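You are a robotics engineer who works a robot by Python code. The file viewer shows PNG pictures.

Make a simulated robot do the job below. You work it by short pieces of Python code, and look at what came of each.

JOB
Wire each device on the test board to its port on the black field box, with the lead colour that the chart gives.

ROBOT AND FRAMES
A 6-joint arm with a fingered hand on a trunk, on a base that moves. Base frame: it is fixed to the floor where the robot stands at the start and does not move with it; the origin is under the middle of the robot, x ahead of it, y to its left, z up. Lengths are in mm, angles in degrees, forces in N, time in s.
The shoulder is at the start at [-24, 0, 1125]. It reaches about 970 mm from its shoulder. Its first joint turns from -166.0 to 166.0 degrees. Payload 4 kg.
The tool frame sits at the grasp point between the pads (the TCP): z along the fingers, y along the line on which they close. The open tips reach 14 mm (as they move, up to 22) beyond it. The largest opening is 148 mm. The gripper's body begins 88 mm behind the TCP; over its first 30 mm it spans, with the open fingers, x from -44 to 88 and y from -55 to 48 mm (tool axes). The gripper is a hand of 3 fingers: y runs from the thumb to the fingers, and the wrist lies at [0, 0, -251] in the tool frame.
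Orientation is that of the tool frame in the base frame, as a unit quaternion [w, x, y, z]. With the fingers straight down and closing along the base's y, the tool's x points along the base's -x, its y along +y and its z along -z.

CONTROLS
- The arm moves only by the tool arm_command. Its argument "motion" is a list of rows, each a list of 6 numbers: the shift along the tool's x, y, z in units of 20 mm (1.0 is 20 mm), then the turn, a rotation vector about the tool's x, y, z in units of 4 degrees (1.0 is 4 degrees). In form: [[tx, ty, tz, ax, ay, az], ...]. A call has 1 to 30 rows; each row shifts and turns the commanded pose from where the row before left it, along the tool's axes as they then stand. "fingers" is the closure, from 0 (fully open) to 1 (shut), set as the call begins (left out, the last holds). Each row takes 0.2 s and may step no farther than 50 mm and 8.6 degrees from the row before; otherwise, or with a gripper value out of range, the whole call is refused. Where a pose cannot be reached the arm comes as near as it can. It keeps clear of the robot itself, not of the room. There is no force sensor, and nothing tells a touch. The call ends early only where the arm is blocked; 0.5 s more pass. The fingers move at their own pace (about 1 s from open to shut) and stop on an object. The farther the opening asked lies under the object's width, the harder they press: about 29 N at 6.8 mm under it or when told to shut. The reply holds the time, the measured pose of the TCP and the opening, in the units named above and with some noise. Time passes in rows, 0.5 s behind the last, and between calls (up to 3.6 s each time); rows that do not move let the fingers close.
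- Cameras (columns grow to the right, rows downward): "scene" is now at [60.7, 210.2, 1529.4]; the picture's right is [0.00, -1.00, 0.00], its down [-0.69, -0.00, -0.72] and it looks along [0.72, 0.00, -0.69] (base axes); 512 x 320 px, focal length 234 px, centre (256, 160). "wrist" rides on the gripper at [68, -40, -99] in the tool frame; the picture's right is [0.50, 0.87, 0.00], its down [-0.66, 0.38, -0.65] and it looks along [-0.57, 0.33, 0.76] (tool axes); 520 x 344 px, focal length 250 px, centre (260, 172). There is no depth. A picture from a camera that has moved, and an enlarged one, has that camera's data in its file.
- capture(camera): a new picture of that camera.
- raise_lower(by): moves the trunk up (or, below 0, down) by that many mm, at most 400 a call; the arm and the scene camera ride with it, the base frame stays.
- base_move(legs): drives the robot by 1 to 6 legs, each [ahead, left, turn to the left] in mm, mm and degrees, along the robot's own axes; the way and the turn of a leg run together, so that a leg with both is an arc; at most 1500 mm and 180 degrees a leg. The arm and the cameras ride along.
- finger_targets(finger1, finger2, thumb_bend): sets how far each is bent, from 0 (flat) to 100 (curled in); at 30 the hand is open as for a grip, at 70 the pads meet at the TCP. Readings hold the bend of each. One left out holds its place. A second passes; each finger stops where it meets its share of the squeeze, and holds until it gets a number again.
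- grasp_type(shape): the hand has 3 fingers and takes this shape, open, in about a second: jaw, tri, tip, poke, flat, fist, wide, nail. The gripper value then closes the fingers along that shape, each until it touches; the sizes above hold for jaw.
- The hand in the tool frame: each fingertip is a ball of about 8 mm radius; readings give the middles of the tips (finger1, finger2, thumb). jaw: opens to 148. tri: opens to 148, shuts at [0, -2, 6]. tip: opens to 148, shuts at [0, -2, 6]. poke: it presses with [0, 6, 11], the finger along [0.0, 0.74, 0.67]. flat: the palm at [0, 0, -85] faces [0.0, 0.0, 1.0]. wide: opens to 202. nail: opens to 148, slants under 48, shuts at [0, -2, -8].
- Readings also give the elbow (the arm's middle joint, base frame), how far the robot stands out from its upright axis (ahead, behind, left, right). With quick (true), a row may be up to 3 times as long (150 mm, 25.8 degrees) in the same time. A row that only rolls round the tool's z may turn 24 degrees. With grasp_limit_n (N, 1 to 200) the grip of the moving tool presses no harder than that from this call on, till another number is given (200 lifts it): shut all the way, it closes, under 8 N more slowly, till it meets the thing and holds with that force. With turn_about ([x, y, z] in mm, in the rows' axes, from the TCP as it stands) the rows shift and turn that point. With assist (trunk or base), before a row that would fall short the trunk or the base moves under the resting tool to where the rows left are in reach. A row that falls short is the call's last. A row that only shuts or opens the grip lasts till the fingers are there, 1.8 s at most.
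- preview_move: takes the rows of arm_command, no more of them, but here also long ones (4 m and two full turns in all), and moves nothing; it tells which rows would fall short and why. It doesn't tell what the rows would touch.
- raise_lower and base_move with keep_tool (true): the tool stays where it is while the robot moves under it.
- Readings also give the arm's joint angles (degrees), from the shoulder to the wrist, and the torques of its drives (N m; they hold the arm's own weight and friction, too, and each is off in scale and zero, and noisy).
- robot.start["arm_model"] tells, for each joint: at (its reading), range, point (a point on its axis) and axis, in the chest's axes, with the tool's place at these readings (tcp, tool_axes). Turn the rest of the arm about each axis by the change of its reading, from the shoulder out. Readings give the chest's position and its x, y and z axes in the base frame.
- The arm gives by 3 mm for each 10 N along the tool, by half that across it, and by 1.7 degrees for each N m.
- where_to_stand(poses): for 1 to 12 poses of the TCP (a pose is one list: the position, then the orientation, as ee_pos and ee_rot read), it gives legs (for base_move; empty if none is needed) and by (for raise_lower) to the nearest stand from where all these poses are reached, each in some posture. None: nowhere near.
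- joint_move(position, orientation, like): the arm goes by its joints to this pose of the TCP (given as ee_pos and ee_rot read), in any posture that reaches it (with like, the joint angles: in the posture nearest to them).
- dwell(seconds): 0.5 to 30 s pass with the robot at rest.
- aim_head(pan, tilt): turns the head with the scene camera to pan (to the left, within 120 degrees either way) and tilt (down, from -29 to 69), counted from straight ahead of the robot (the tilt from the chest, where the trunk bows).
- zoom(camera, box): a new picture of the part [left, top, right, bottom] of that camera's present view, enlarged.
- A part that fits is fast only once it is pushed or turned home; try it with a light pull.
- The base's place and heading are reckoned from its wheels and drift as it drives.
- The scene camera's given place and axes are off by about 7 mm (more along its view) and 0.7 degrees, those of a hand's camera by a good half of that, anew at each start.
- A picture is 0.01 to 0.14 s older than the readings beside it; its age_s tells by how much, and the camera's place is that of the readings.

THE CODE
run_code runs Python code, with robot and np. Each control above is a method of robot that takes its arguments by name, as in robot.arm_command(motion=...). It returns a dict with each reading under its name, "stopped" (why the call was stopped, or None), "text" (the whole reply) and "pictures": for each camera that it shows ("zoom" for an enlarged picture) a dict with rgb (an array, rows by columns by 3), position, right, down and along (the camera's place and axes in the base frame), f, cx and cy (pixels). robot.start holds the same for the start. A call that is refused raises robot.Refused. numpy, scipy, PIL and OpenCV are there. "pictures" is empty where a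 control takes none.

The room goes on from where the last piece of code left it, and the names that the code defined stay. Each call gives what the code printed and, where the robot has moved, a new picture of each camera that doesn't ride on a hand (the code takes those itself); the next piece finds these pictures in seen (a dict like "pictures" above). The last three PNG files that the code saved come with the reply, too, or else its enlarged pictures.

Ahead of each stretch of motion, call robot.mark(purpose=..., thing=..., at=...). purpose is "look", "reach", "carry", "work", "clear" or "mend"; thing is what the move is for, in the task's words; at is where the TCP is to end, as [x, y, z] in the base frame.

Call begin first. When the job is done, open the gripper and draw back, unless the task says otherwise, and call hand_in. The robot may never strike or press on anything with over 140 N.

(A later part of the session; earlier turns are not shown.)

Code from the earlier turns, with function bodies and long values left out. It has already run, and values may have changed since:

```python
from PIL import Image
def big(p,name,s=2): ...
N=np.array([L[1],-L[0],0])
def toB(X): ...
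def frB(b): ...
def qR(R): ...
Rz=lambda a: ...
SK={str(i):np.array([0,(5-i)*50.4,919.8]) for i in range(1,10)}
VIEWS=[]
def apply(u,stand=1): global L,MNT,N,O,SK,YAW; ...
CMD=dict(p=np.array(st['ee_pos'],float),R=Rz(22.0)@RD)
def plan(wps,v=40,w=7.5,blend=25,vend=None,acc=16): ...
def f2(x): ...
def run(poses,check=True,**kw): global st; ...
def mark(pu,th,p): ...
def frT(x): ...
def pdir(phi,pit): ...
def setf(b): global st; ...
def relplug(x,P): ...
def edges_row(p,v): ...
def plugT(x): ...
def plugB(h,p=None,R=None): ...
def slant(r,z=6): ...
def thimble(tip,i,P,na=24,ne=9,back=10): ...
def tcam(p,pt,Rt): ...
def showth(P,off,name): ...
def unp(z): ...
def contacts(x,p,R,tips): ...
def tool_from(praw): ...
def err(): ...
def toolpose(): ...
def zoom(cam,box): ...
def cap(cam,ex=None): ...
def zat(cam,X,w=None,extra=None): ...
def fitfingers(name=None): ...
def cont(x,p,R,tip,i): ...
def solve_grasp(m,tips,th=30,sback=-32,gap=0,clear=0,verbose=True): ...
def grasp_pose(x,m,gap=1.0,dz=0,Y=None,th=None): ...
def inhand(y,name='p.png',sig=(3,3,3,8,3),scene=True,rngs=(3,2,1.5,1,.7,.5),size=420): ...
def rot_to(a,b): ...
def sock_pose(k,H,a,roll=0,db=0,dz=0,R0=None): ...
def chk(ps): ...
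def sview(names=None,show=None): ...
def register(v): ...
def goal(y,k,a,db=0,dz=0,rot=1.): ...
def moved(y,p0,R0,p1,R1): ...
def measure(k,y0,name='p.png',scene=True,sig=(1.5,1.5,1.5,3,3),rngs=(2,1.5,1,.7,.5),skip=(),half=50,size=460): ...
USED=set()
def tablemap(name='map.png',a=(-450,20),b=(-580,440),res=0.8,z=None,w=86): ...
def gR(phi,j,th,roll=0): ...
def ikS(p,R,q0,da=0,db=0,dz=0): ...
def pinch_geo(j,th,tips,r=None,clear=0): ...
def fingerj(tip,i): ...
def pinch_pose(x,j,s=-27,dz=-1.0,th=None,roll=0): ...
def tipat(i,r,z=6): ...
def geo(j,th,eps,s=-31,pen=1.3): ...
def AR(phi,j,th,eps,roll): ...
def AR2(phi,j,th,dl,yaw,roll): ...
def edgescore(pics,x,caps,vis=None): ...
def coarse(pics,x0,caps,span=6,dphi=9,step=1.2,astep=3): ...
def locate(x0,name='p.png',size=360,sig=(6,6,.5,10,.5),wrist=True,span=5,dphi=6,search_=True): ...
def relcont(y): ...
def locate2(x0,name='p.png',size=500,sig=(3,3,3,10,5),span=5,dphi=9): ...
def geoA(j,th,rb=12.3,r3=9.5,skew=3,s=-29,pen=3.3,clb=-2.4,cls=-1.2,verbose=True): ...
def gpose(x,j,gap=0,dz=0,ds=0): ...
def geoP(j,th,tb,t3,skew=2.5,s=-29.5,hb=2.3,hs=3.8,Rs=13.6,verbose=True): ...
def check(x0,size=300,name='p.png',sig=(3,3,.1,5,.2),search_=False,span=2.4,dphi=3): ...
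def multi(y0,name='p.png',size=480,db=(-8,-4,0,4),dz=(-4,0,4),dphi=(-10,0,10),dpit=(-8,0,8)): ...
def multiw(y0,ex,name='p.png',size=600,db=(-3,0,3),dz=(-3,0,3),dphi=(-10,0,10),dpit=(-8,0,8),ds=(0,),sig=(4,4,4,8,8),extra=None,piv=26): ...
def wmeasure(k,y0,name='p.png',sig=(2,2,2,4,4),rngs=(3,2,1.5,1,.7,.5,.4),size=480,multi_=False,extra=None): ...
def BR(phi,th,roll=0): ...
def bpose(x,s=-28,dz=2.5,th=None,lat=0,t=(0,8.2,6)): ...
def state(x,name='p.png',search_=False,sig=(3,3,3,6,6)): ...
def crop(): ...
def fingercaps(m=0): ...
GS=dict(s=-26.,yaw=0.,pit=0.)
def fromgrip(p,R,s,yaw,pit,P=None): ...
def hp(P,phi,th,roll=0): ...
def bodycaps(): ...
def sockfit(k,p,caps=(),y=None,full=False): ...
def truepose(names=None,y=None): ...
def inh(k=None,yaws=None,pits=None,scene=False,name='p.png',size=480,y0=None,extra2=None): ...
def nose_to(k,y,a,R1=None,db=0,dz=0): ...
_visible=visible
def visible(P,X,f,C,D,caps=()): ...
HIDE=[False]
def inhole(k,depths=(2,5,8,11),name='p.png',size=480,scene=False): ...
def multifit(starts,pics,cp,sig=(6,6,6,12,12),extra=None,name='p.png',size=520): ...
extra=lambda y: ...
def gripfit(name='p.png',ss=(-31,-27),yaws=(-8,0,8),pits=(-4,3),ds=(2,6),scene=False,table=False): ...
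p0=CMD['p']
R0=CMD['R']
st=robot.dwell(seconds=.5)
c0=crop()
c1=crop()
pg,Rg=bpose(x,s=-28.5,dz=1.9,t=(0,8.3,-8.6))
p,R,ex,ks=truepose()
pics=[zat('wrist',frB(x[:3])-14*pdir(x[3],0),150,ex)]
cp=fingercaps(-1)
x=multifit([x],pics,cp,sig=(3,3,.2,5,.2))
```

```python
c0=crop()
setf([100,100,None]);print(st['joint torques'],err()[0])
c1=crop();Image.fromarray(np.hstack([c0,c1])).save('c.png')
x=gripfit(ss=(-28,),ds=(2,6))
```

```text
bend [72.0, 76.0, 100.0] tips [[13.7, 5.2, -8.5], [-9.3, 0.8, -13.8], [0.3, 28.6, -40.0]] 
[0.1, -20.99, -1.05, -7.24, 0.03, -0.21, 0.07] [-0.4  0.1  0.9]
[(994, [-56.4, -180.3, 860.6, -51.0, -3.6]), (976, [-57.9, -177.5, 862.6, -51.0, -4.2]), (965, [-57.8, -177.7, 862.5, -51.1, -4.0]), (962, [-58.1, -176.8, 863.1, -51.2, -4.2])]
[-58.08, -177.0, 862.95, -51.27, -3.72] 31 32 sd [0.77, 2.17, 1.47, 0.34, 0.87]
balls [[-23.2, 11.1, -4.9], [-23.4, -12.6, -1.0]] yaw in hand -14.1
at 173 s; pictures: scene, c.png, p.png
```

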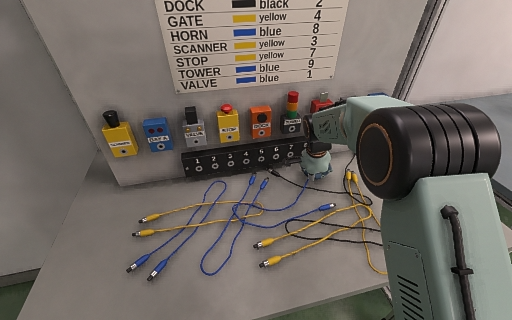

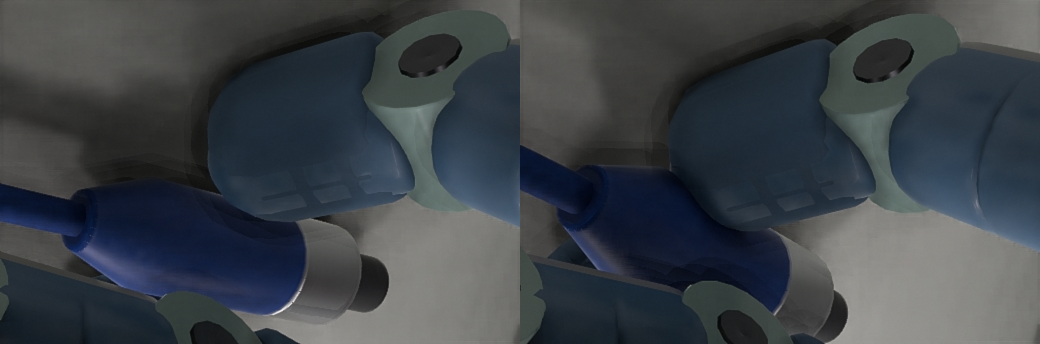

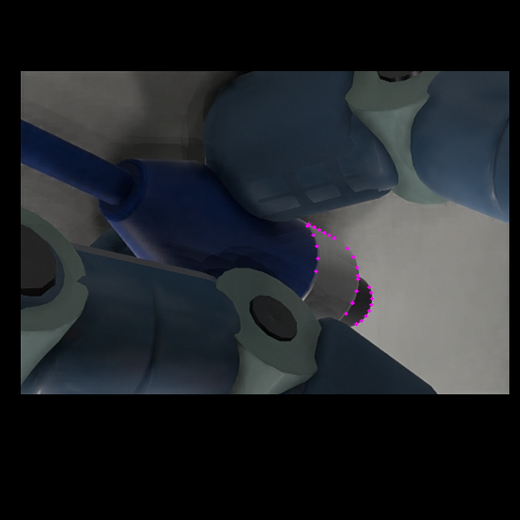

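```python
mark('carry','blue lead, first plug to port 8',hp([-58,-156,904],0,16)[0])
PP=np.array([2,2.,-6.])
ps=plan([(CMD['p']+[0,0,16],CMD['R']),hp([-66,-165,890],-10,16)],v=16,w=5,blend=10);chk(ps);run(ps)
print(st['fingertips'])
c2=crop();Image.fromarray(np.hstack([c1,c2])).save('c.png')
big(cap('wrist'),'w.png');big(zat('scene',CMD['p'],60),'s.png')
```

```text
q min [10, 28, 79, -7, 45, -6, 0] max [14, 29, 81, 5, 46, 32, 0]
t 174.7 rows 7 at [-67.62, -167.37, 883.6] err [-0.11, -0.22, 0.3] [-0.11, -0.12, -0.12] q [14, 28, 79, 5, 46, -6]
[[13.4, 5.1, -8.4], [-9.3, 0.8, -13.8], [-0.6, 28.0, -38.7]]
at 175 s; pictures: scene, c.png, w.png, s.png
```

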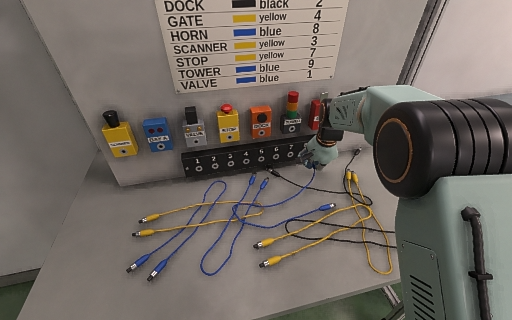

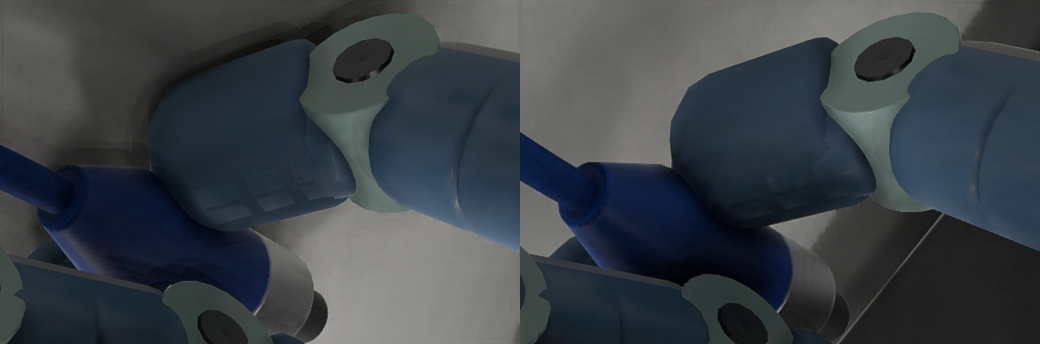

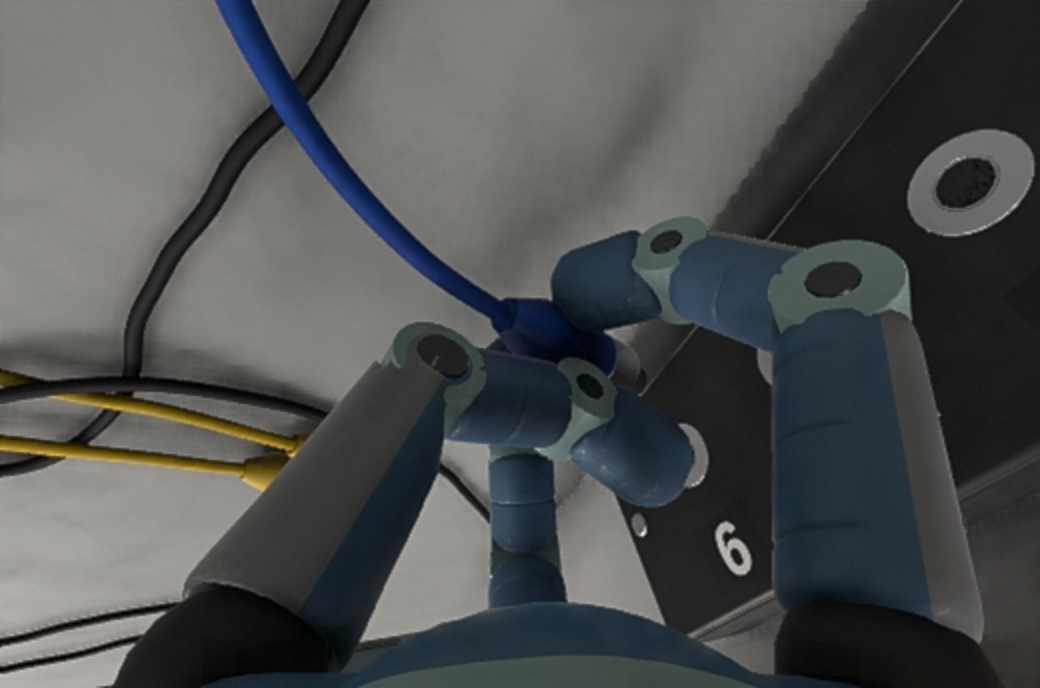

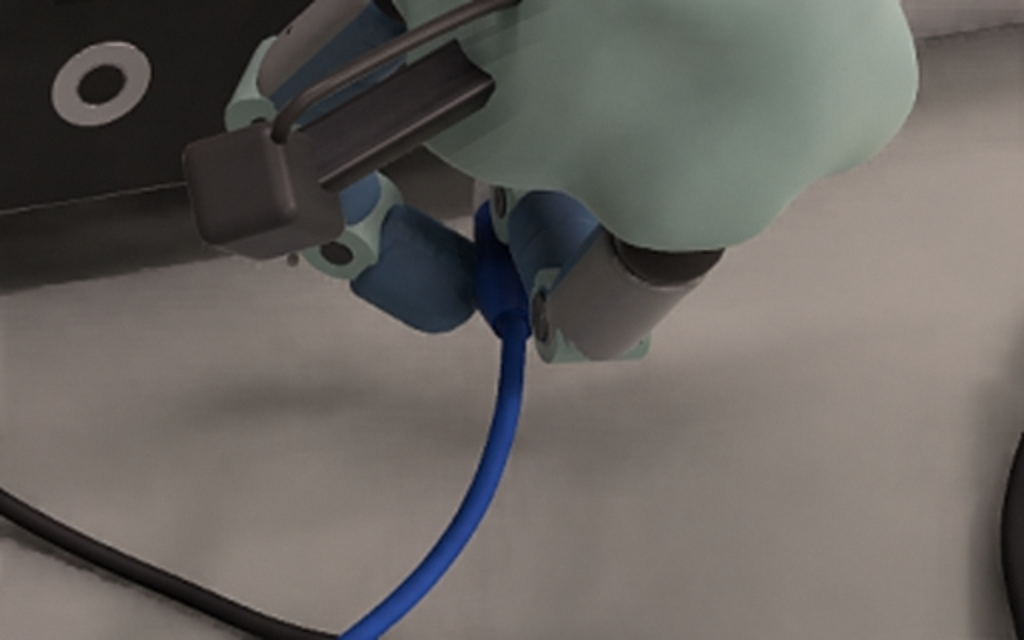

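```python
def bodycaps():
    return [(frT([0,0,-125]),frT([0,0,-260]),46),(frT([0,0,-108]),frT([0,0,-125]),42),(frT([35,-20,-140]),frT([74,-43,-112]),13),(frT([74,-43,-106]),frT([76,-45,-110]),19)]
def twoview(k=None,w=140):
    names=[q for q in SK if q not in USED];p,R,ex,ks=truepose(names);exs=None;n=len(VIEWS)
    if sview([q for q in names if q!=k]): exs,_=register(VIEWS[-1])
    del VIEWS[n:]
    Xc=p+R@(PP+[0,10,3]);print(ks);return p,R,[zat('wrist',Xc,w,ex),zat('scene',Xc,56,exs)]
p,R,pics=twoview('8');cp=fingercaps(-2.5)+bodycaps()
y=multifit([fromgrip(p,R,s,yw,pt,P=np.array([x_,2,z_])) for s in (-28,-24) for yw in (-18,-12) for pt in (-6,0) for x_,z_ in((2,-11),(2,-7),(0,-8))],pics,cp)
print(relplug(y,p+np.array(st['fingertips'])@R.T),(frB(y[:3])-p)@R,pdir(*y[3:5])@R)
```

```text
['7:33', 0.0]
[(1811, [-42.7, -176.4, 895.8, -24.8, -1.9]), (1794, [-42.6, -176.4, 895.8, -24.8, -1.7]), (1793, [-42.7, -176.3, 896.1, -24.2, -0.7]), (1787, [-42.7, -176.4, 895.9, -24.9, -1.7])]
[-42.68, -176.36, 895.71, -24.75, -2.01] 57 57 sd [0.27, 0.22, 0.24, 0.19, 0.24]
[[-26.2  11.3  -3. ]
 [-26.1 -12.1   1. ]
 [-10.8   1.3  33. ]] [-4.2 27.4 -4.1] [-0.3  0.9  0.3]
at 175 s; pictures: p.png
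```

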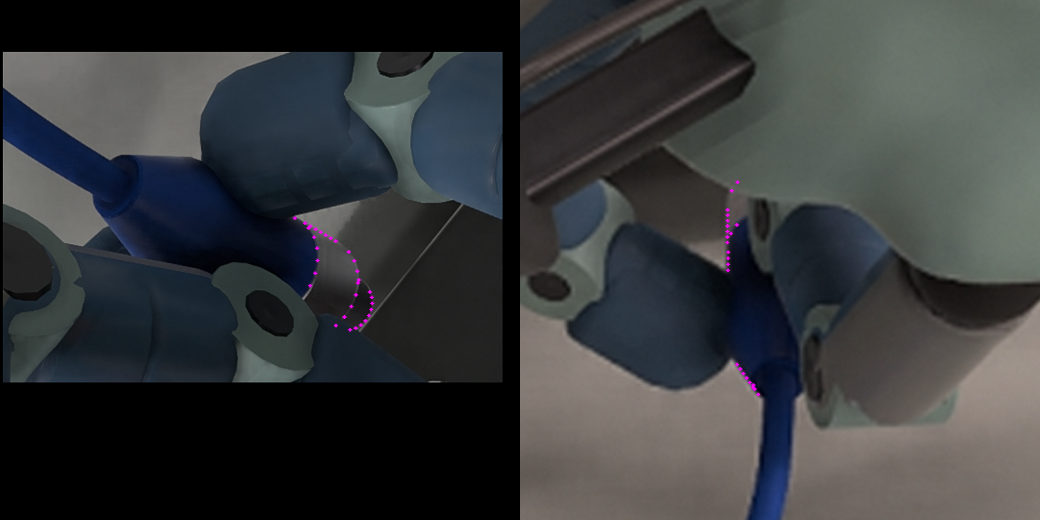

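```python
def visible(P,X,f,C,D,caps=()):
    cc=[]
    for A,B,rr in caps:
        t=np.clip((C-A)@(B-A)/((B-A)@(B-A)),0,1)
        if np.linalg.norm(C-A-t*(B-A))>rr+12: cc.append((A,B,rr))
    ok=_visible(P,X,f,C,D,cc)
    if HIDE[0]: ok&=(toB(P)[:,0]<-.6)
    return ok
setf([100,None,None])
c3=crop();Image.fromarray(np.hstack([c2,c3])).save('c.png')
p,R,pics=twoview('8');cp=fingercaps(-2)+bodycaps()
y=multifit([fromgrip(p,R,s,yw,pt,P=np.array([x_,0,z_])) for s in (-28,-24) for yw in (-12,-4,4) for pt in (-5,1) for x_,z_ in((2,-12),(0,-12))],pics,cp)
print(relplug(y,p+np.array(st['fingertips'])@R.T),f2((frB(y[:3])-p)@R),f2(pdir(*y[3:5])@R))
```

```text
bend [74.0, 81.0, 100.0] tips [[4.2, 4.2, -2.7], [0.6, 4.1, -20.2], [0.7, 29.8, -42.9]] 
['7:33', 0.0]
[(1316, [-46.4, -164.3, 895.9, -16.6, -16.5]), (1059, [-45.9, -166.7, 894.0, -5.8, -8.2]), (985, [-46.5, -166.8, 895.0, -0.8, -12.0]), (848, [-43.0, -166.9, 896.6, -12.1, -4.0])]
[-46.94, -163.95, 896.27, -16.51, -16.49] 44 46 sd [0.81, 0.53, 0.76, 0.35, 0.21]
[[-12.   -4.9 -12.4]
 [-21.2  -9.    2.4]
 [-11.9  -6.9  35.4]] [7.44, 21.44, -6.5] [-0.1, 0.84, 0.54]
at 176 s; pictures: scene, c.png, p.png
```

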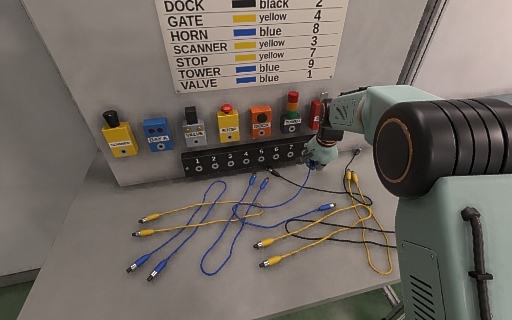

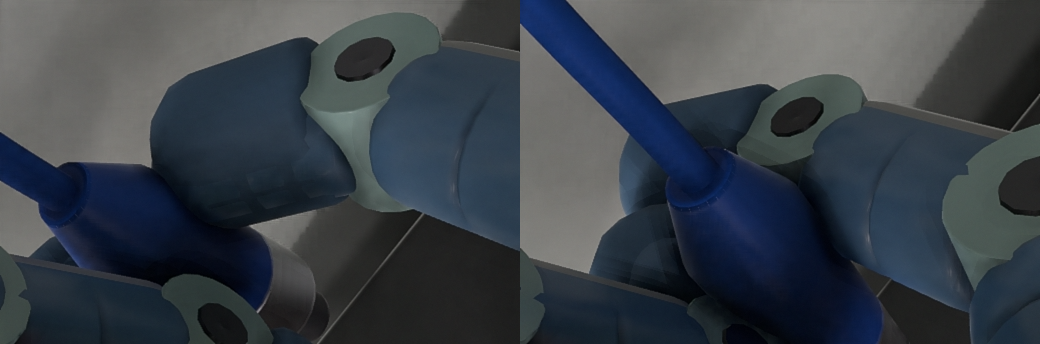

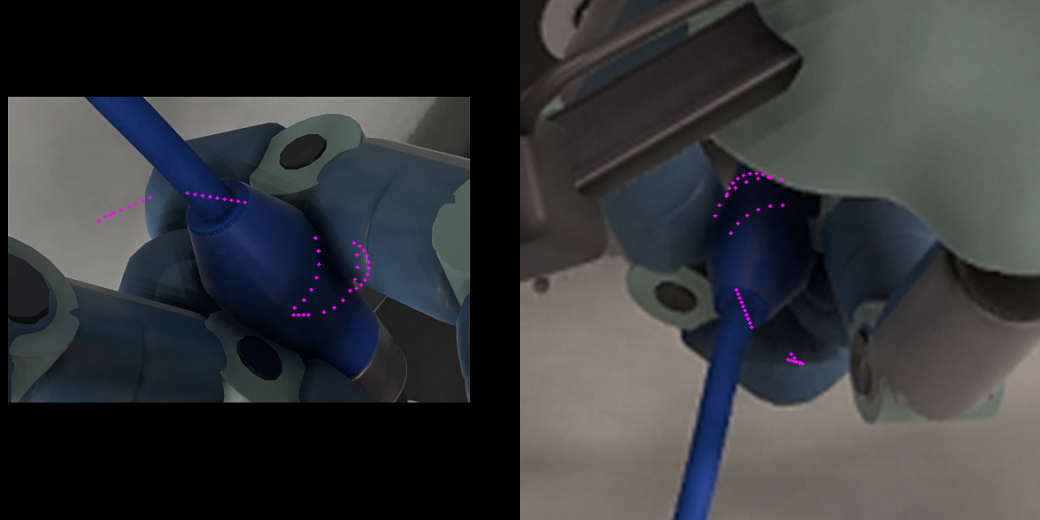

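```python
st=robot.dwell(seconds=.5);print(st['bend'],st['fingertips'])
big(cap('wrist'),'w.png')
PP=np.array([14,3.,-22.])
p,R,pics=twoview('8',170);cp=bodycaps()+fingercaps(-4)[6:]
y=multifit([fromgrip(p,R,s,yw,pt,P=np.array([x_,3,z_])) for s in (-30,-24) for yw in (-25,-15,-5) for pt in (-8,2) for x_,z_ in((12,-22),(17,-22),(14,-18),(14,-26))],pics,cp)
print(relplug(y,p+np.array(st['fingertips'])@R.T),f2((frB(y[:3])-p)@R),f2(pdir(*y[3:5])@R))
big(zat('scene',CMD['p']+[0,0,20],70),'s.png')
```

```text
[72.0, 81.0, 100.0] [[4.3, 6.4, 2.7], [0.6, 4.1, -20.2], [0.7, 29.8, -42.9]]
['7:34', 0.0]
[(2901, [-52.0, -162.8, 909.3, -40.3, -2.4]), (2886, [-51.8, -163.0, 909.1, -40.0, -2.1]), (2816, [-51.0, -155.9, 913.8, -17.8, 4.6]), (2648, [-40.7, -172.5, 901.8, -39.4, -7.8])]
[-52.23, -162.73, 909.53, -40.46, -2.09] 98 102 sd [0.21, 0.2, 0.18, 0.19, 0.32]
[[ -2.9  -6.2 -26.4]
 [ -9.3 -13.7  -5.2]
 [  5.5  -4.3  24.3]] [7.68, 19.91, -20.74] [-0.5, 0.82, 0.28]
at 177 s; pictures: scene, w.png, p.png, s.png
```

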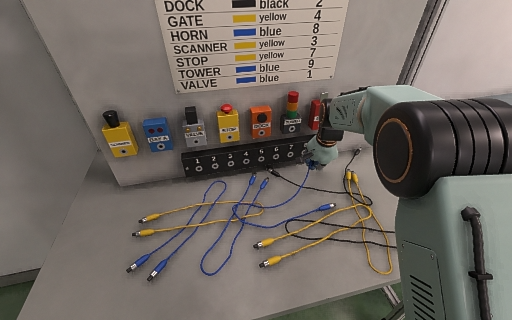

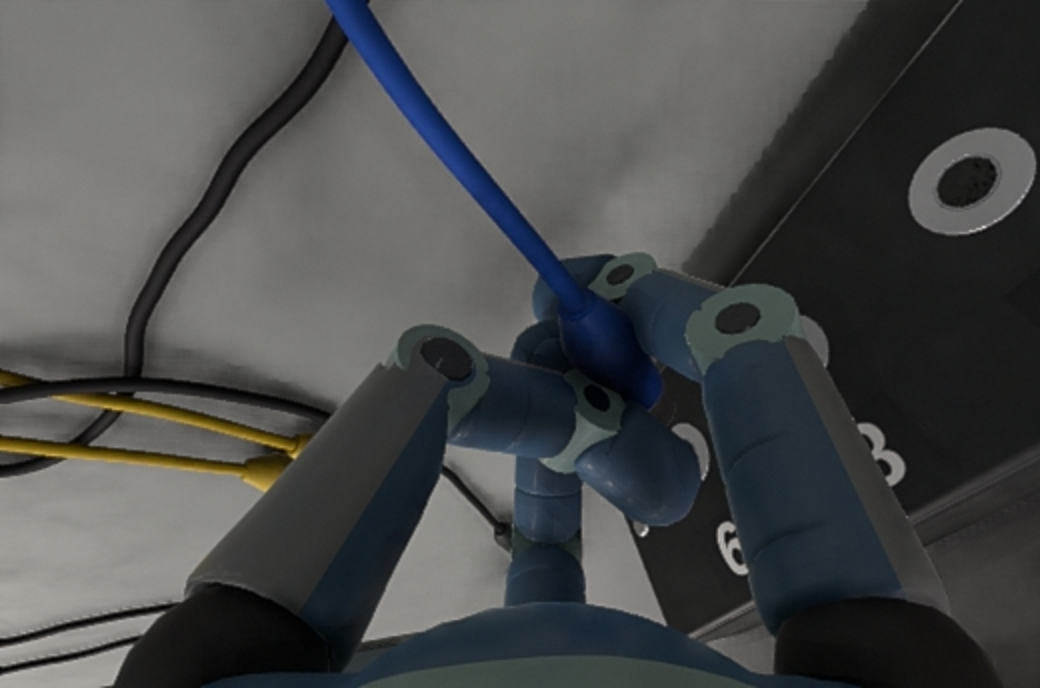

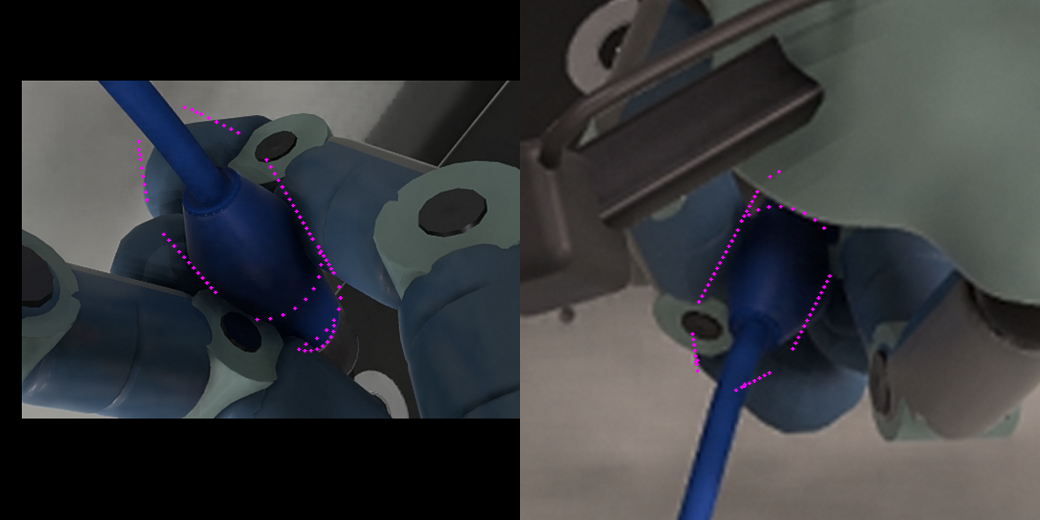

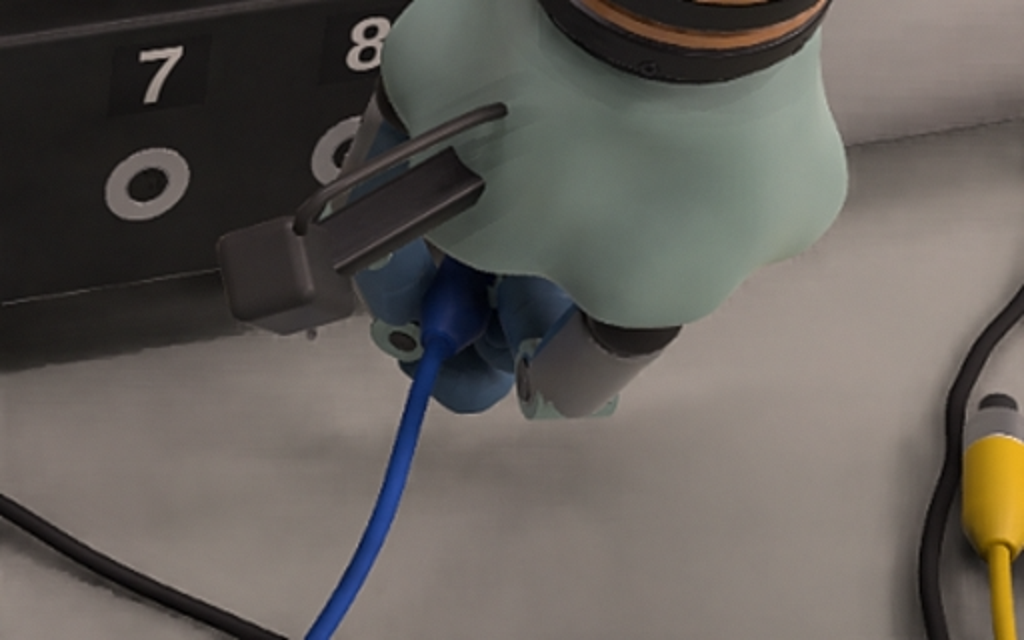

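```python
y=multifit([np.r_[y[:3]+(pdir(y[3],0)@Rz(YAW))*d+[0,0,dz],h,pt] for d in (10,14,18) for dz in (-4,0) for h in (-40,-32) for pt in (-10,-2)],pics,cp)
print(relplug(y,p+np.array(st['fingertips'])@R.T),f2((frB(y[:3])-p)@R),f2(pdir(*y[3:5])@R))
```

```text
[(2666, [-40.9, -172.4, 902.3, -39.5, -7.5]), (2659, [-41.0, -172.4, 902.4, -39.6, -7.4]), (2656, [-40.8, -172.4, 902.3, -39.5, -7.6]), (2648, [-40.8, -172.5, 902.4, -39.5, -7.3])]
[-40.7, -172.53, 902.28, -39.52, -7.26] 89 95 sd [0.2, 0.16, 0.17, 0.16, 0.25]
[[-16.6  -5.9 -21.3]
 [-24.9 -13.3  -0.8]
 [-12.7  -4.2  29.9]] [0.1, 30.47, -10.12] [-0.48, 0.8, 0.36]
at 177 s; pictures: p.png
```

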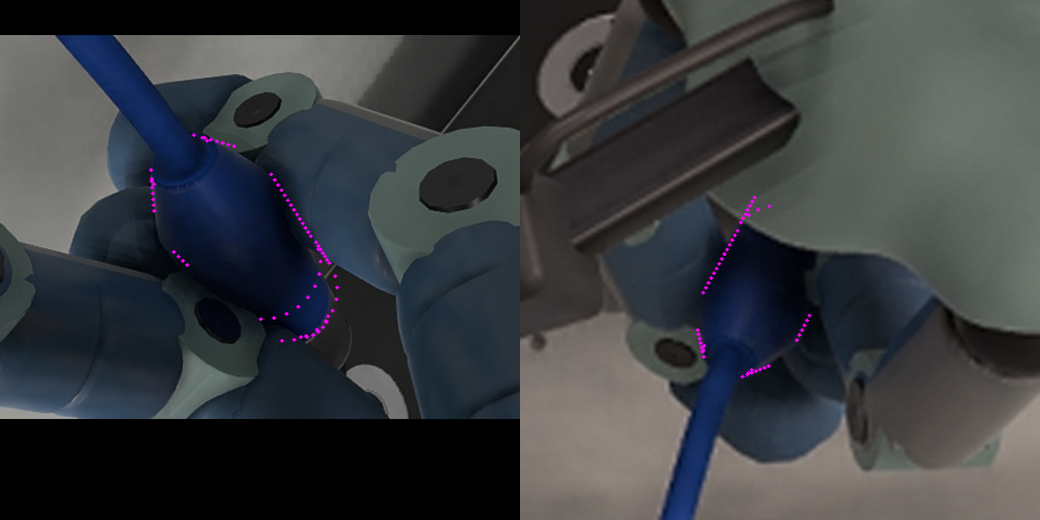

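```python
y00=y.copy()
y=multifit([np.r_[y00[:3]+(pdir(y00[3],y00[4])@Rz(YAW))*d+Rz(y00[3])@[0,db,dz],h,pt] for d in (5,9) for dz in (-3,0,3) for db in (-2,2) for h in (-42,-36) for pt in (-10,-3)],pics,cp,sig=(3,3,3,6,6))
print(relplug(y,p+np.array(st['fingertips'])@R.T),f2((frB(y[:3])-p)@R),f2(pdir(*y[3:5])@R))
big(zat('wrist',frB(y[:3]),100),'w.png')
```

```text
[(2666, [-40.7, -172.5, 902.2, -39.5, -7.5]), (2659, [-40.7, -172.5, 902.1, -39.4, -7.5]), (2658, [-40.7, -172.5, 902.1, -39.5, -7.6]), (2652, [-40.9, -172.5, 902.4, -39.6, -7.4])]
[-40.7, -172.54, 902.26, -39.53, -7.28] 89 95 sd [0.2, 0.16, 0.17, 0.16, 0.25]
[[-16.5  -5.9 -21.3]
 [-24.9 -13.3  -0.8]
 [-12.7  -4.2  29.9]] [0.09, 30.47, -10.11] [-0.48, 0.8, 0.36]
at 177 s; pictures: p.png, w.png
```

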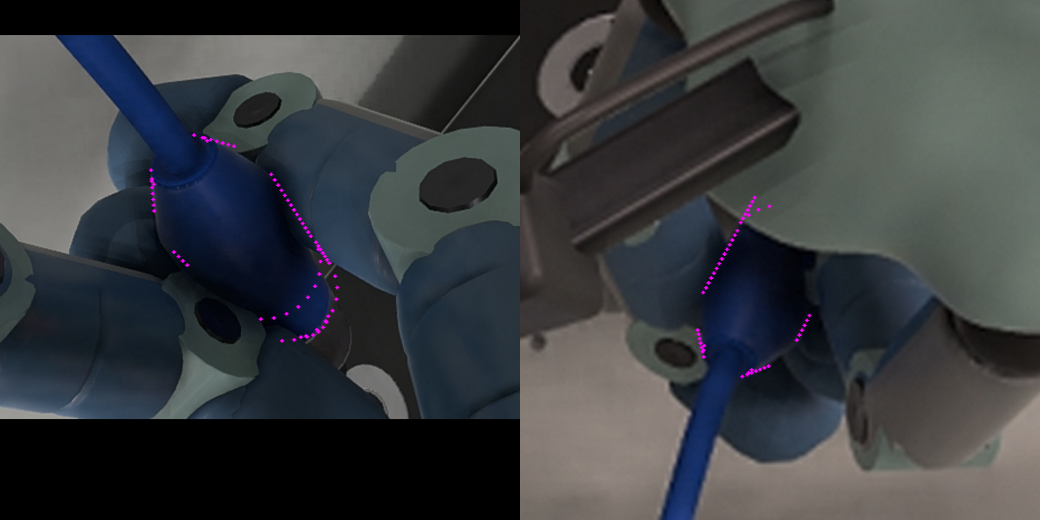

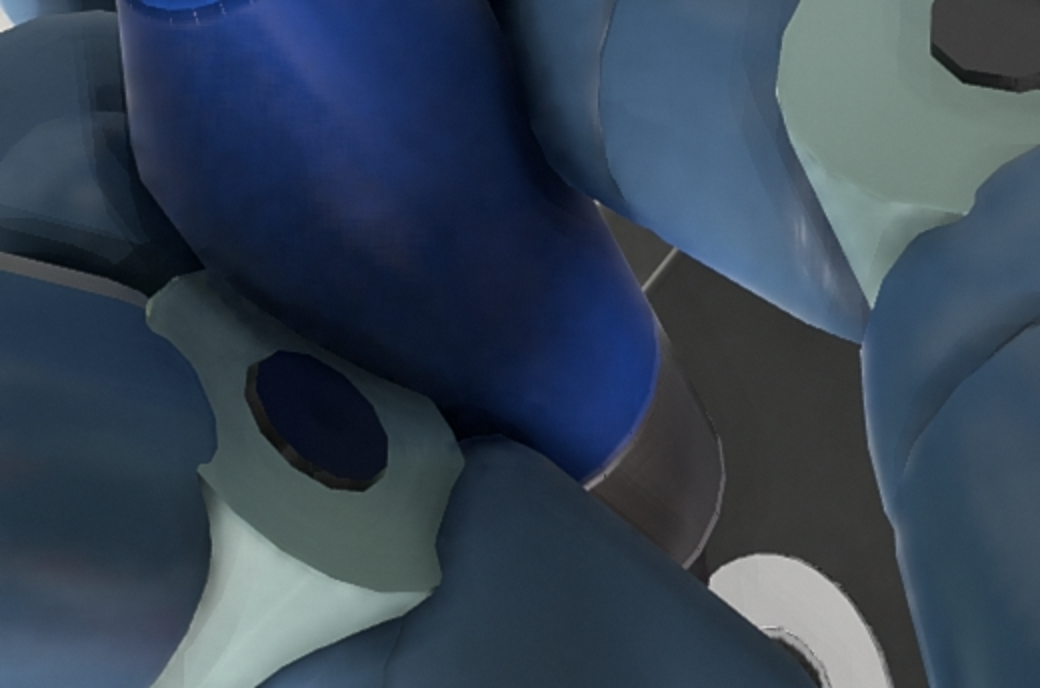

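```python
PP=np.array([0,6.,3.])
p,R=hp([-78,-165,863.5],0,14)
mark('mend','blue lead, first plug',p)
run(plan([(p,R)],v=12,w=4));print(st['joint torques'],st['fingertips'])
setf([60,60,None])
big(cap('wrist'),'w.png')
```

```text
t 177.9 rows 4 at [-83.96, -165.64, 865.0] err [0.28, -0.49, 0.01] [0.13, 0.08, -0.29] q [15, 28, 82, 9, 46, -20]
[1.16, -20.49, -1.06, -7.46, -0.06, -0.17, 0.08] [[5.0, 8.6, 7.3], [0.6, 4.1, -20.2], [0.7, 29.3, -41.2]]
bend [60.0, 62.0, 100.0] tips [[21.7, 13.4, 5.9], [-21.7, 14.0, 2.7], [-0.3, 28.3, -38.7]]
at 180 s; pictures: scene, w.png
```

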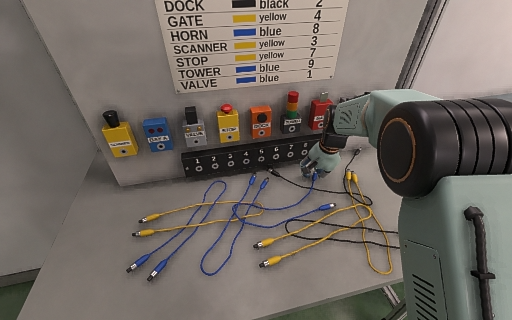

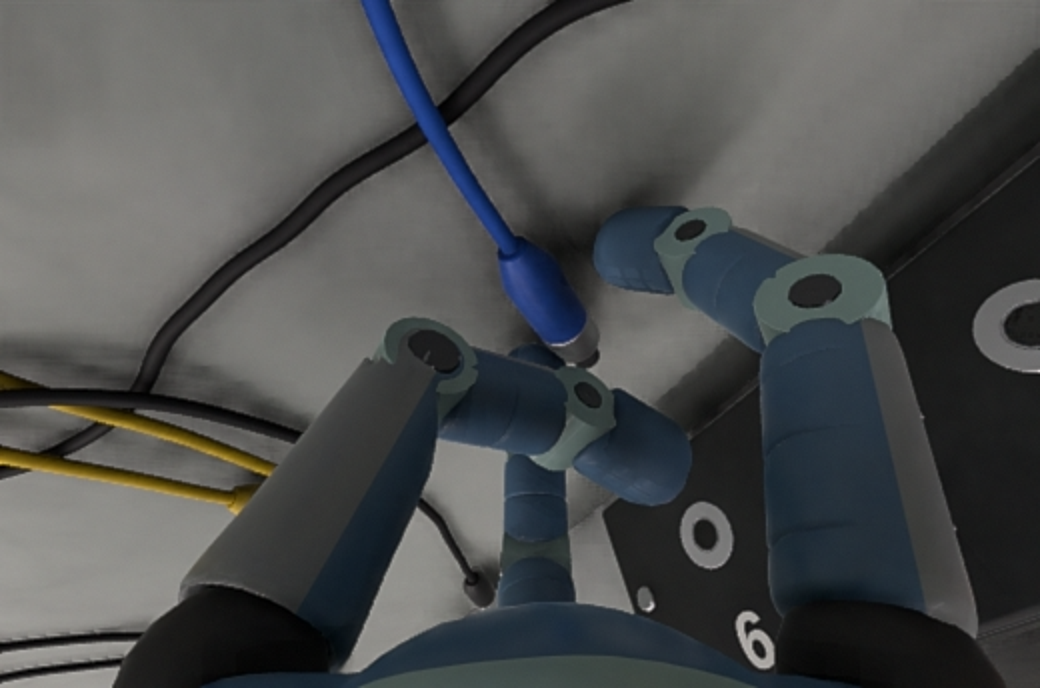

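```python
def wfit(x0,spread=0,name='p.png',w=160,sig=(6,6,.15,10,.3)):
    p,R,ex,ks=truepose();pics=[zat('wrist',frB(x0[:3])-14*pdir(x0[3],0),w,ex)];cp=fingercaps(-1.5);x0=np.r_[x0[:2],857.3,x0[3],-.5]
    S=[x0] if not spread else [np.r_[x0[:3]+Rz(x0[3])@[u*spread,v*spread*.6,0],x0[3]+h*spread,-.5] for u in (-1,0,1) for v in (-1,0,1) for h in (-.8,.8)]
    x=multifit(S,pics,cp,sig=sig,name=name);print(ks,'balls',relplug(x,p+np.array(st['fingertips'])[:2]@R.T).round(1).tolist());return x
x=wfit(np.array([-57,-174,857.3,-33,0]),spread=6,name='p1.png')
pg,Rg=bpose(x,s=-32.5,dz=1.9,t=(0,8.3,-8.6))
run(plan([(CMD['p']+[0,0,12],CMD['R']),(pg+[0,0,30],Rg)],v=15,blend=6))
run([(CMD['p'],CMD['R'])],fingers=0.815);print(st['fingertips'])
setf([None,None,100])
mark('reach','blue lead, first plug',pg)
x=wfit(x,name='p2.png')
pg,Rg=bpose(x,s=-32.5,dz=1.9,t=(0,8.3,-8.6))
run(plan([(pg,Rg)],v=10));print(st['joint torques'])
x=wfit(x)
```

```text
[(2498, [-59.2, -179.0, 857.4, -33.3, -0.6]), (2490, [-59.2, -178.8, 857.4, -33.1, -0.6]), (2487, [-59.3, -178.8, 857.4, -33.0, -0.7]), (2479, [-59.3, -178.7, 857.4, -33.0, -0.8])]
[-59.35, -178.74, 857.45, -33.06, -0.76] 77 78 sd [0.2, 0.19, 0.17, 0.15, 0.39]
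['9:46', 0.01] balls [[-27.4, 23.4, 5.5], [-4.2, -13.2, 9.0]]
t 181.3 rows 6 at [-91.08, -156.84, 877.2] err [0.36, 0.62, -1.41] [0.09, 0.07, -0.37] q [10, 25, 85, -6, 44, 27]
t 182.0 rows 1 at [-91.12, -156.93, 877.5] err [0.34, 0.54, -1.14] [0.07, 0.1, -0.26] q [10, 25, 84, -6, 44, 27]
[[19.2, 10.6, -8.6], [-18.5, 10.9, -8.7], [-0.5, -20.1, -8.4]]
bend [68.0, 68.0, 100.0] tips [[19.2, 10.6, -8.6], [-18.5, 10.9, -8.7], [0.2, 27.3, -37.9]] 
[(1705, [-62.1, -179.7, 857.3, -37.3, -0.5])]
[-62.13, -179.69, 857.31, -37.34, -0.59] 54 54 sd [0.15, 0.17, 0.15, 0.28, 0.31]
[] balls [[-30.3, 19.9, 31.2], [-27.4, -17.7, 31.4]]
t 184.4 rows 4 at [-92.33, -157.52, 849.4] err [0.8, -0.78, 0.73] [0.12, 0.19, -0.16] q [10, 27, 86, -8, 42, 33]
[0.38, -20.44, -0.87, -7.16, -0.15, -0.22, 0.12]
[(2182, [-61.8, -181.8, 857.3, -38.1, -0.5])]
[-61.84, -181.77, 857.38, -38.02, -0.44] 64 66 sd [0.11, 0.23, 0.15, 0.23, 0.18]
[] balls [[-30.8, 20.2, 2.9], [-30.2, -17.5, 3.1]]
at 184 s; pictures: scene, p1.png, p2.png, p.png
```

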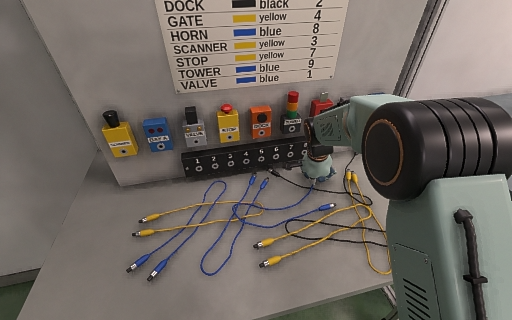

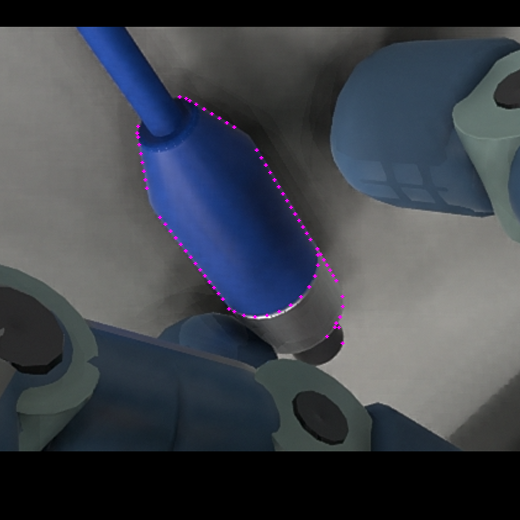

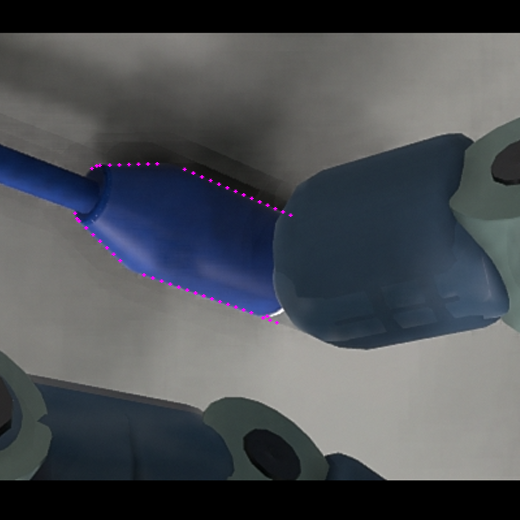

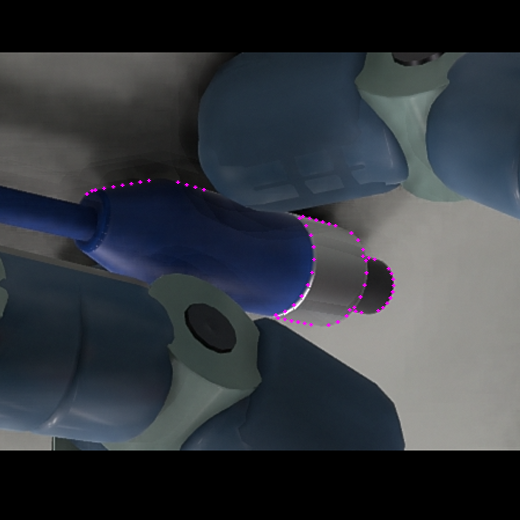

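```python
run([(CMD['p']+1.5*pdir(x[3],0),CMD['R'])]);print(st['joint torques'])
c0=crop()
setf([100,100,None]);print(st['joint torques'],err()[0])
c1=crop();Image.fromarray(np.hstack([c0,c1])).save('c.png')
def cagefit(k=None,ss=(-31,-27),yaws=(-14,-5,4,12),pits=(-3,),ds=(-1,3),scene=False,name='p.png',y0=None):
    p,R,ex,ks=truepose();tp=p+np.array(st['fingertips'])@R.T;P=tp[:2].mean(0);exs=None
    if scene:
        n=len(VIEWS)
        if sview([q for q in SK if q not in USED and q!=k]): exs,_=register(VIEWS[-1])
        del VIEWS[n:]
    pics=[zat('wrist',P+R@[0,10,5],150,ex)]+([zat('scene',P+R@[0,5,0],56,exs)] if scene else []);cp=fingercaps(-2)+bodycaps()
    extra=lambda y:np.r_[relplug(y,P)[1]/.8,(relplug(y,P)[2]-0)/3]
    y=multifit([y0] if y0 is not None else [fromgrip(p,R,s,yw,pt,P=R.T@(P-[0,0,d]-p)) for s in ss for yw in yaws for pt in pits for d in ds],pics,cp,extra=extra,name=name)
    q=relplug(y,tp[:2]);f=pdir(*y[3:5])@R;GS.update(p=p,R=R,y=y,H=((frB(y[:3])-p)@R,f))
    print(ks,'balls',q.round(1).tolist(),'in hand: yaw %.1f tilt %.1f'%(np.degrees(np.arcsin(f[0])),np.degrees(np.arctan2(f[2],f[1]))),f2(GS['H'][0]),*(('ring',f2(y[:3]-SK[k]),'nose',f2(toB(frB(y[:3])+11*pdir(*y[3:5]))-SK[k])) if k else ()));return y
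x=cagefit()
```

```text
t 184.9 rows 1 at [-90.86, -158.43, 847.9] err [1.01, -1.16, -0.43] [0.15, 0.23, -0.05] q [10, 28, 85, -8, 42, 33]
[0.91, -20.45, -0.89, -7.63, -0.06, -0.19, 0.05]
bend [75.0, 73.0, 100.0] tips [[10.8, 1.2, -12.5], [-14.0, 4.1, -8.9], [-0.1, 29.8, -38.5]] 
[0.8, -20.25, -1.0, -7.17, -0.05, -0.19, 0.06] [ 0.9 -1.1 -0.5]
[(1682, [-65.2, -173.1, 857.2, -27.6, -4.1]), (1681, [-65.2, -173.2, 857.2, -27.6, -4.0]), (1680, [-65.2, -173.1, 857.2, -27.6, -4.0]), (1680, [-65.2, -173.1, 857.2, -27.6, -4.0])]
[-65.19, -173.18, 857.19, -27.67, -4.0] 52 53 sd [0.2, 0.45, 0.32, 0.33, 0.32]
[] balls [[-29.6, 12.2, 1.3], [-29.9, -12.8, -1.4]] in hand: yaw 9.7 tilt 19.8 [3.71, 30.22, -0.84]
at 186 s; pictures: scene, c.png, p.png
```

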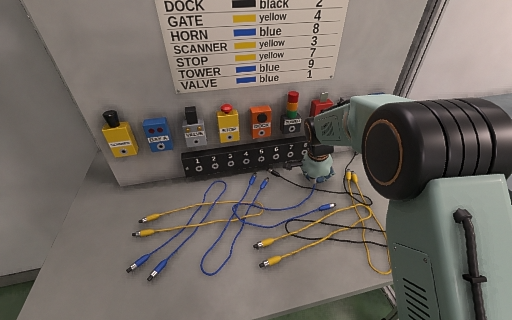

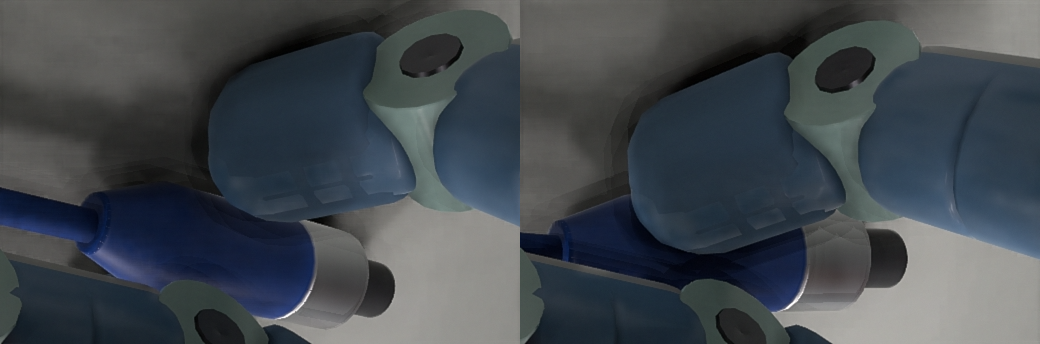

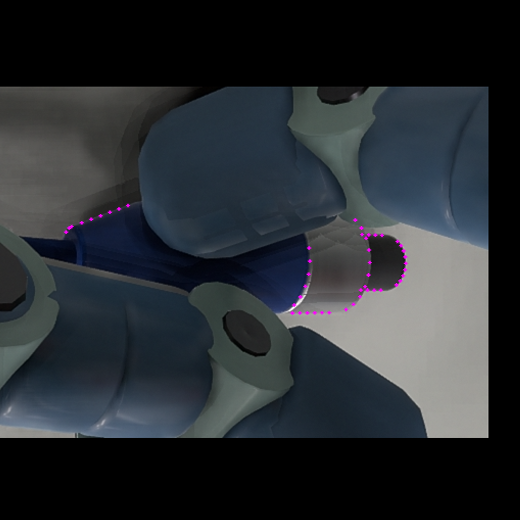

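```python
H=GS['H'];p1,R1=sock_pose('8',H,-17)
mark('carry','blue lead, first plug to port 8',p1)
ps=plan([(CMD['p']+[0,0,20],CMD['R']),(p1-10*N,R1),(p1,R1)],v=16,w=5,blend=10);chk(ps);run(ps)
print(st['fingertips'])
c2=crop();Image.fromarray(np.hstack([c1,c2])).save('c.png')
y=cagefit('8',scene=True,y0=plugB(H))
```

```text
q min [10, 26, 78, -8, 42, -6, 0] max [13, 28, 85, 6, 43, 33, 0]
t 188.0 rows 8 at [-45.6, -155.54, 892.5] err [0.25, -0.85, -0.37] [-0.24, -0.01, -0.17] q [12, 28, 78, 5, 43, -5]
[[11.0, 2.1, -13.2], [-14.1, 2.6, -8.8], [0.3, 27.4, -40.1]]
[(1496, [-18.4, -156.7, 903.7, 1.2, -0.2])]
[-18.46, -156.87, 903.52, 1.82, 0.14] 39 46 sd [0.52, 0.32, 0.41, 0.35, 0.38]
['7:40', '8:31', 0.02] balls [[-26.6, 13.1, 2.2], [-29.8, -11.8, -1.9]] in hand: yaw 11.7 tilt 19.7 [3.49, 28.41, -1.52] ring [-18.46, -0.86, -0.48] nose [-7.46, -0.51, -0.45]
at 189 s; pictures: scene, c.png, p.png
```

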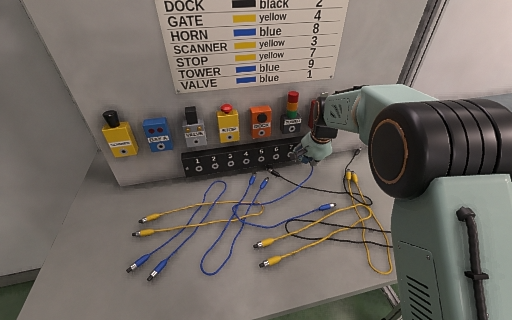

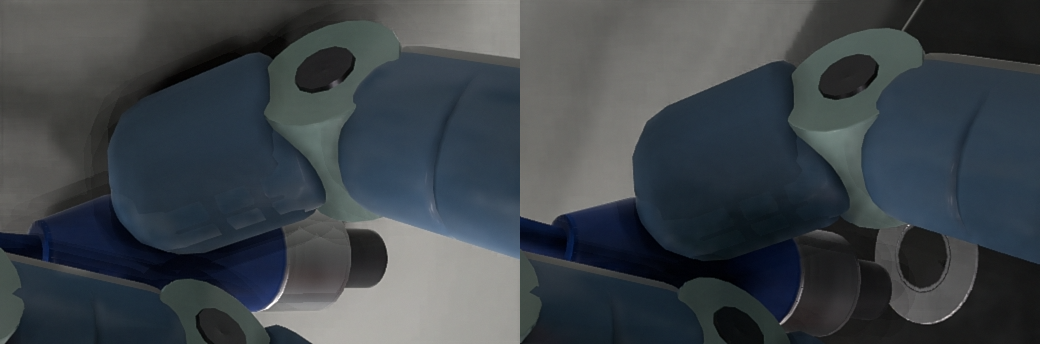

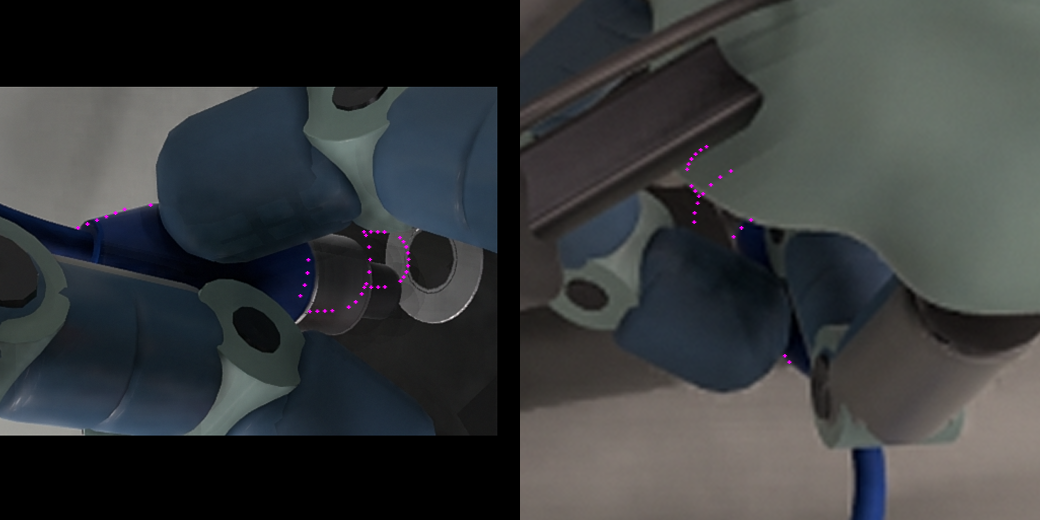

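```python
y=cagefit('8',ss=(-29.5,),yaws=(-2,3,8),pits=(-3,2),ds=(-2,1))
```

```text
[(1289, [-18.0, -160.4, 905.7, -7.1, 1.4]), (1288, [-17.9, -160.4, 905.7, -7.1, 1.5]), (1287, [-17.9, -160.4, 905.7, -7.1, 1.4]), (1284, [-17.8, -160.5, 905.6, -7.1, 1.5])]
[-18.0, -160.36, 905.74, -7.16, 1.36] 47 47 sd [0.77, 0.64, 0.54, 0.29, 0.52]
['7:41', '8:31', 0.02] balls [[-29.2, 12.2, 0.6], [-28.5, -12.9, -3.5]] in hand: yaw 2.7 tilt 18.4 [0.14, 30.14, -3.29] ring [-18.0, -4.36, 1.74] nose [-7.09, -5.73, 2.0]
at 189 s; pictures: p.png
```

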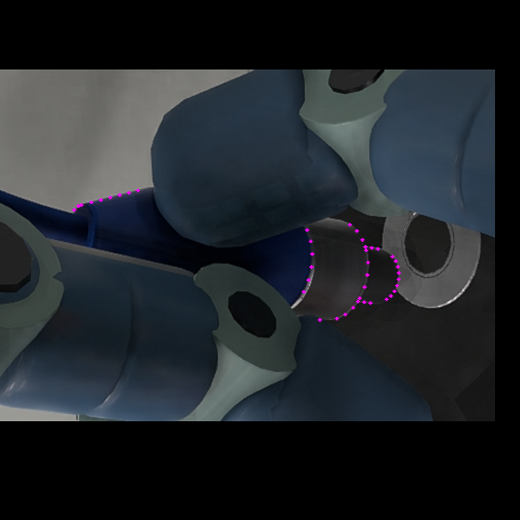

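```python
mark('work','blue lead, first plug into port 8',goal(y,'8',0)[0])
run(plan([goal(y,'8',-14)],v=6,w=3))
y=cagefit('8',ss=(-29,),yaws=(-3,1,5),pits=(-2,2),ds=(-2,1),scene=True)
big(zat('wrist',frB(SK['8'])-6*N,60),'w.png')
```

```text
t 189.5 rows 3 at [-42.63, -153.51, 891.8] err [-0.1, 0.26, -0.01] [0.04, 0.15, -0.34] q [13, 30, 75, 8, 47, -14]
[(1887, [-14.7, -158.4, 906.0, -3.0, 2.0]), (1886, [-14.6, -158.4, 906.0, -3.0, 2.0]), (1886, [-14.7, -158.4, 906.0, -2.9, 2.0]), (1886, [-14.7, -158.4, 906.0, -2.9, 2.0])]
[-14.73, -158.33, 906.01, -2.84, 1.98] 66 66 sd [0.6, 0.37, 0.42, 0.38, 0.44]
['7:32', '8:33', 0.08] balls [[-29.7, 12.9, 0.6], [-28.4, -11.8, -2.8]] in hand: yaw 0.1 tilt 16.2 [-1.85, 30.5, -4.41] ring [-14.73, -2.33, 2.01] nose [-3.75, -2.87, 2.39]
at 190 s; pictures: scene, p.png, w.png
```

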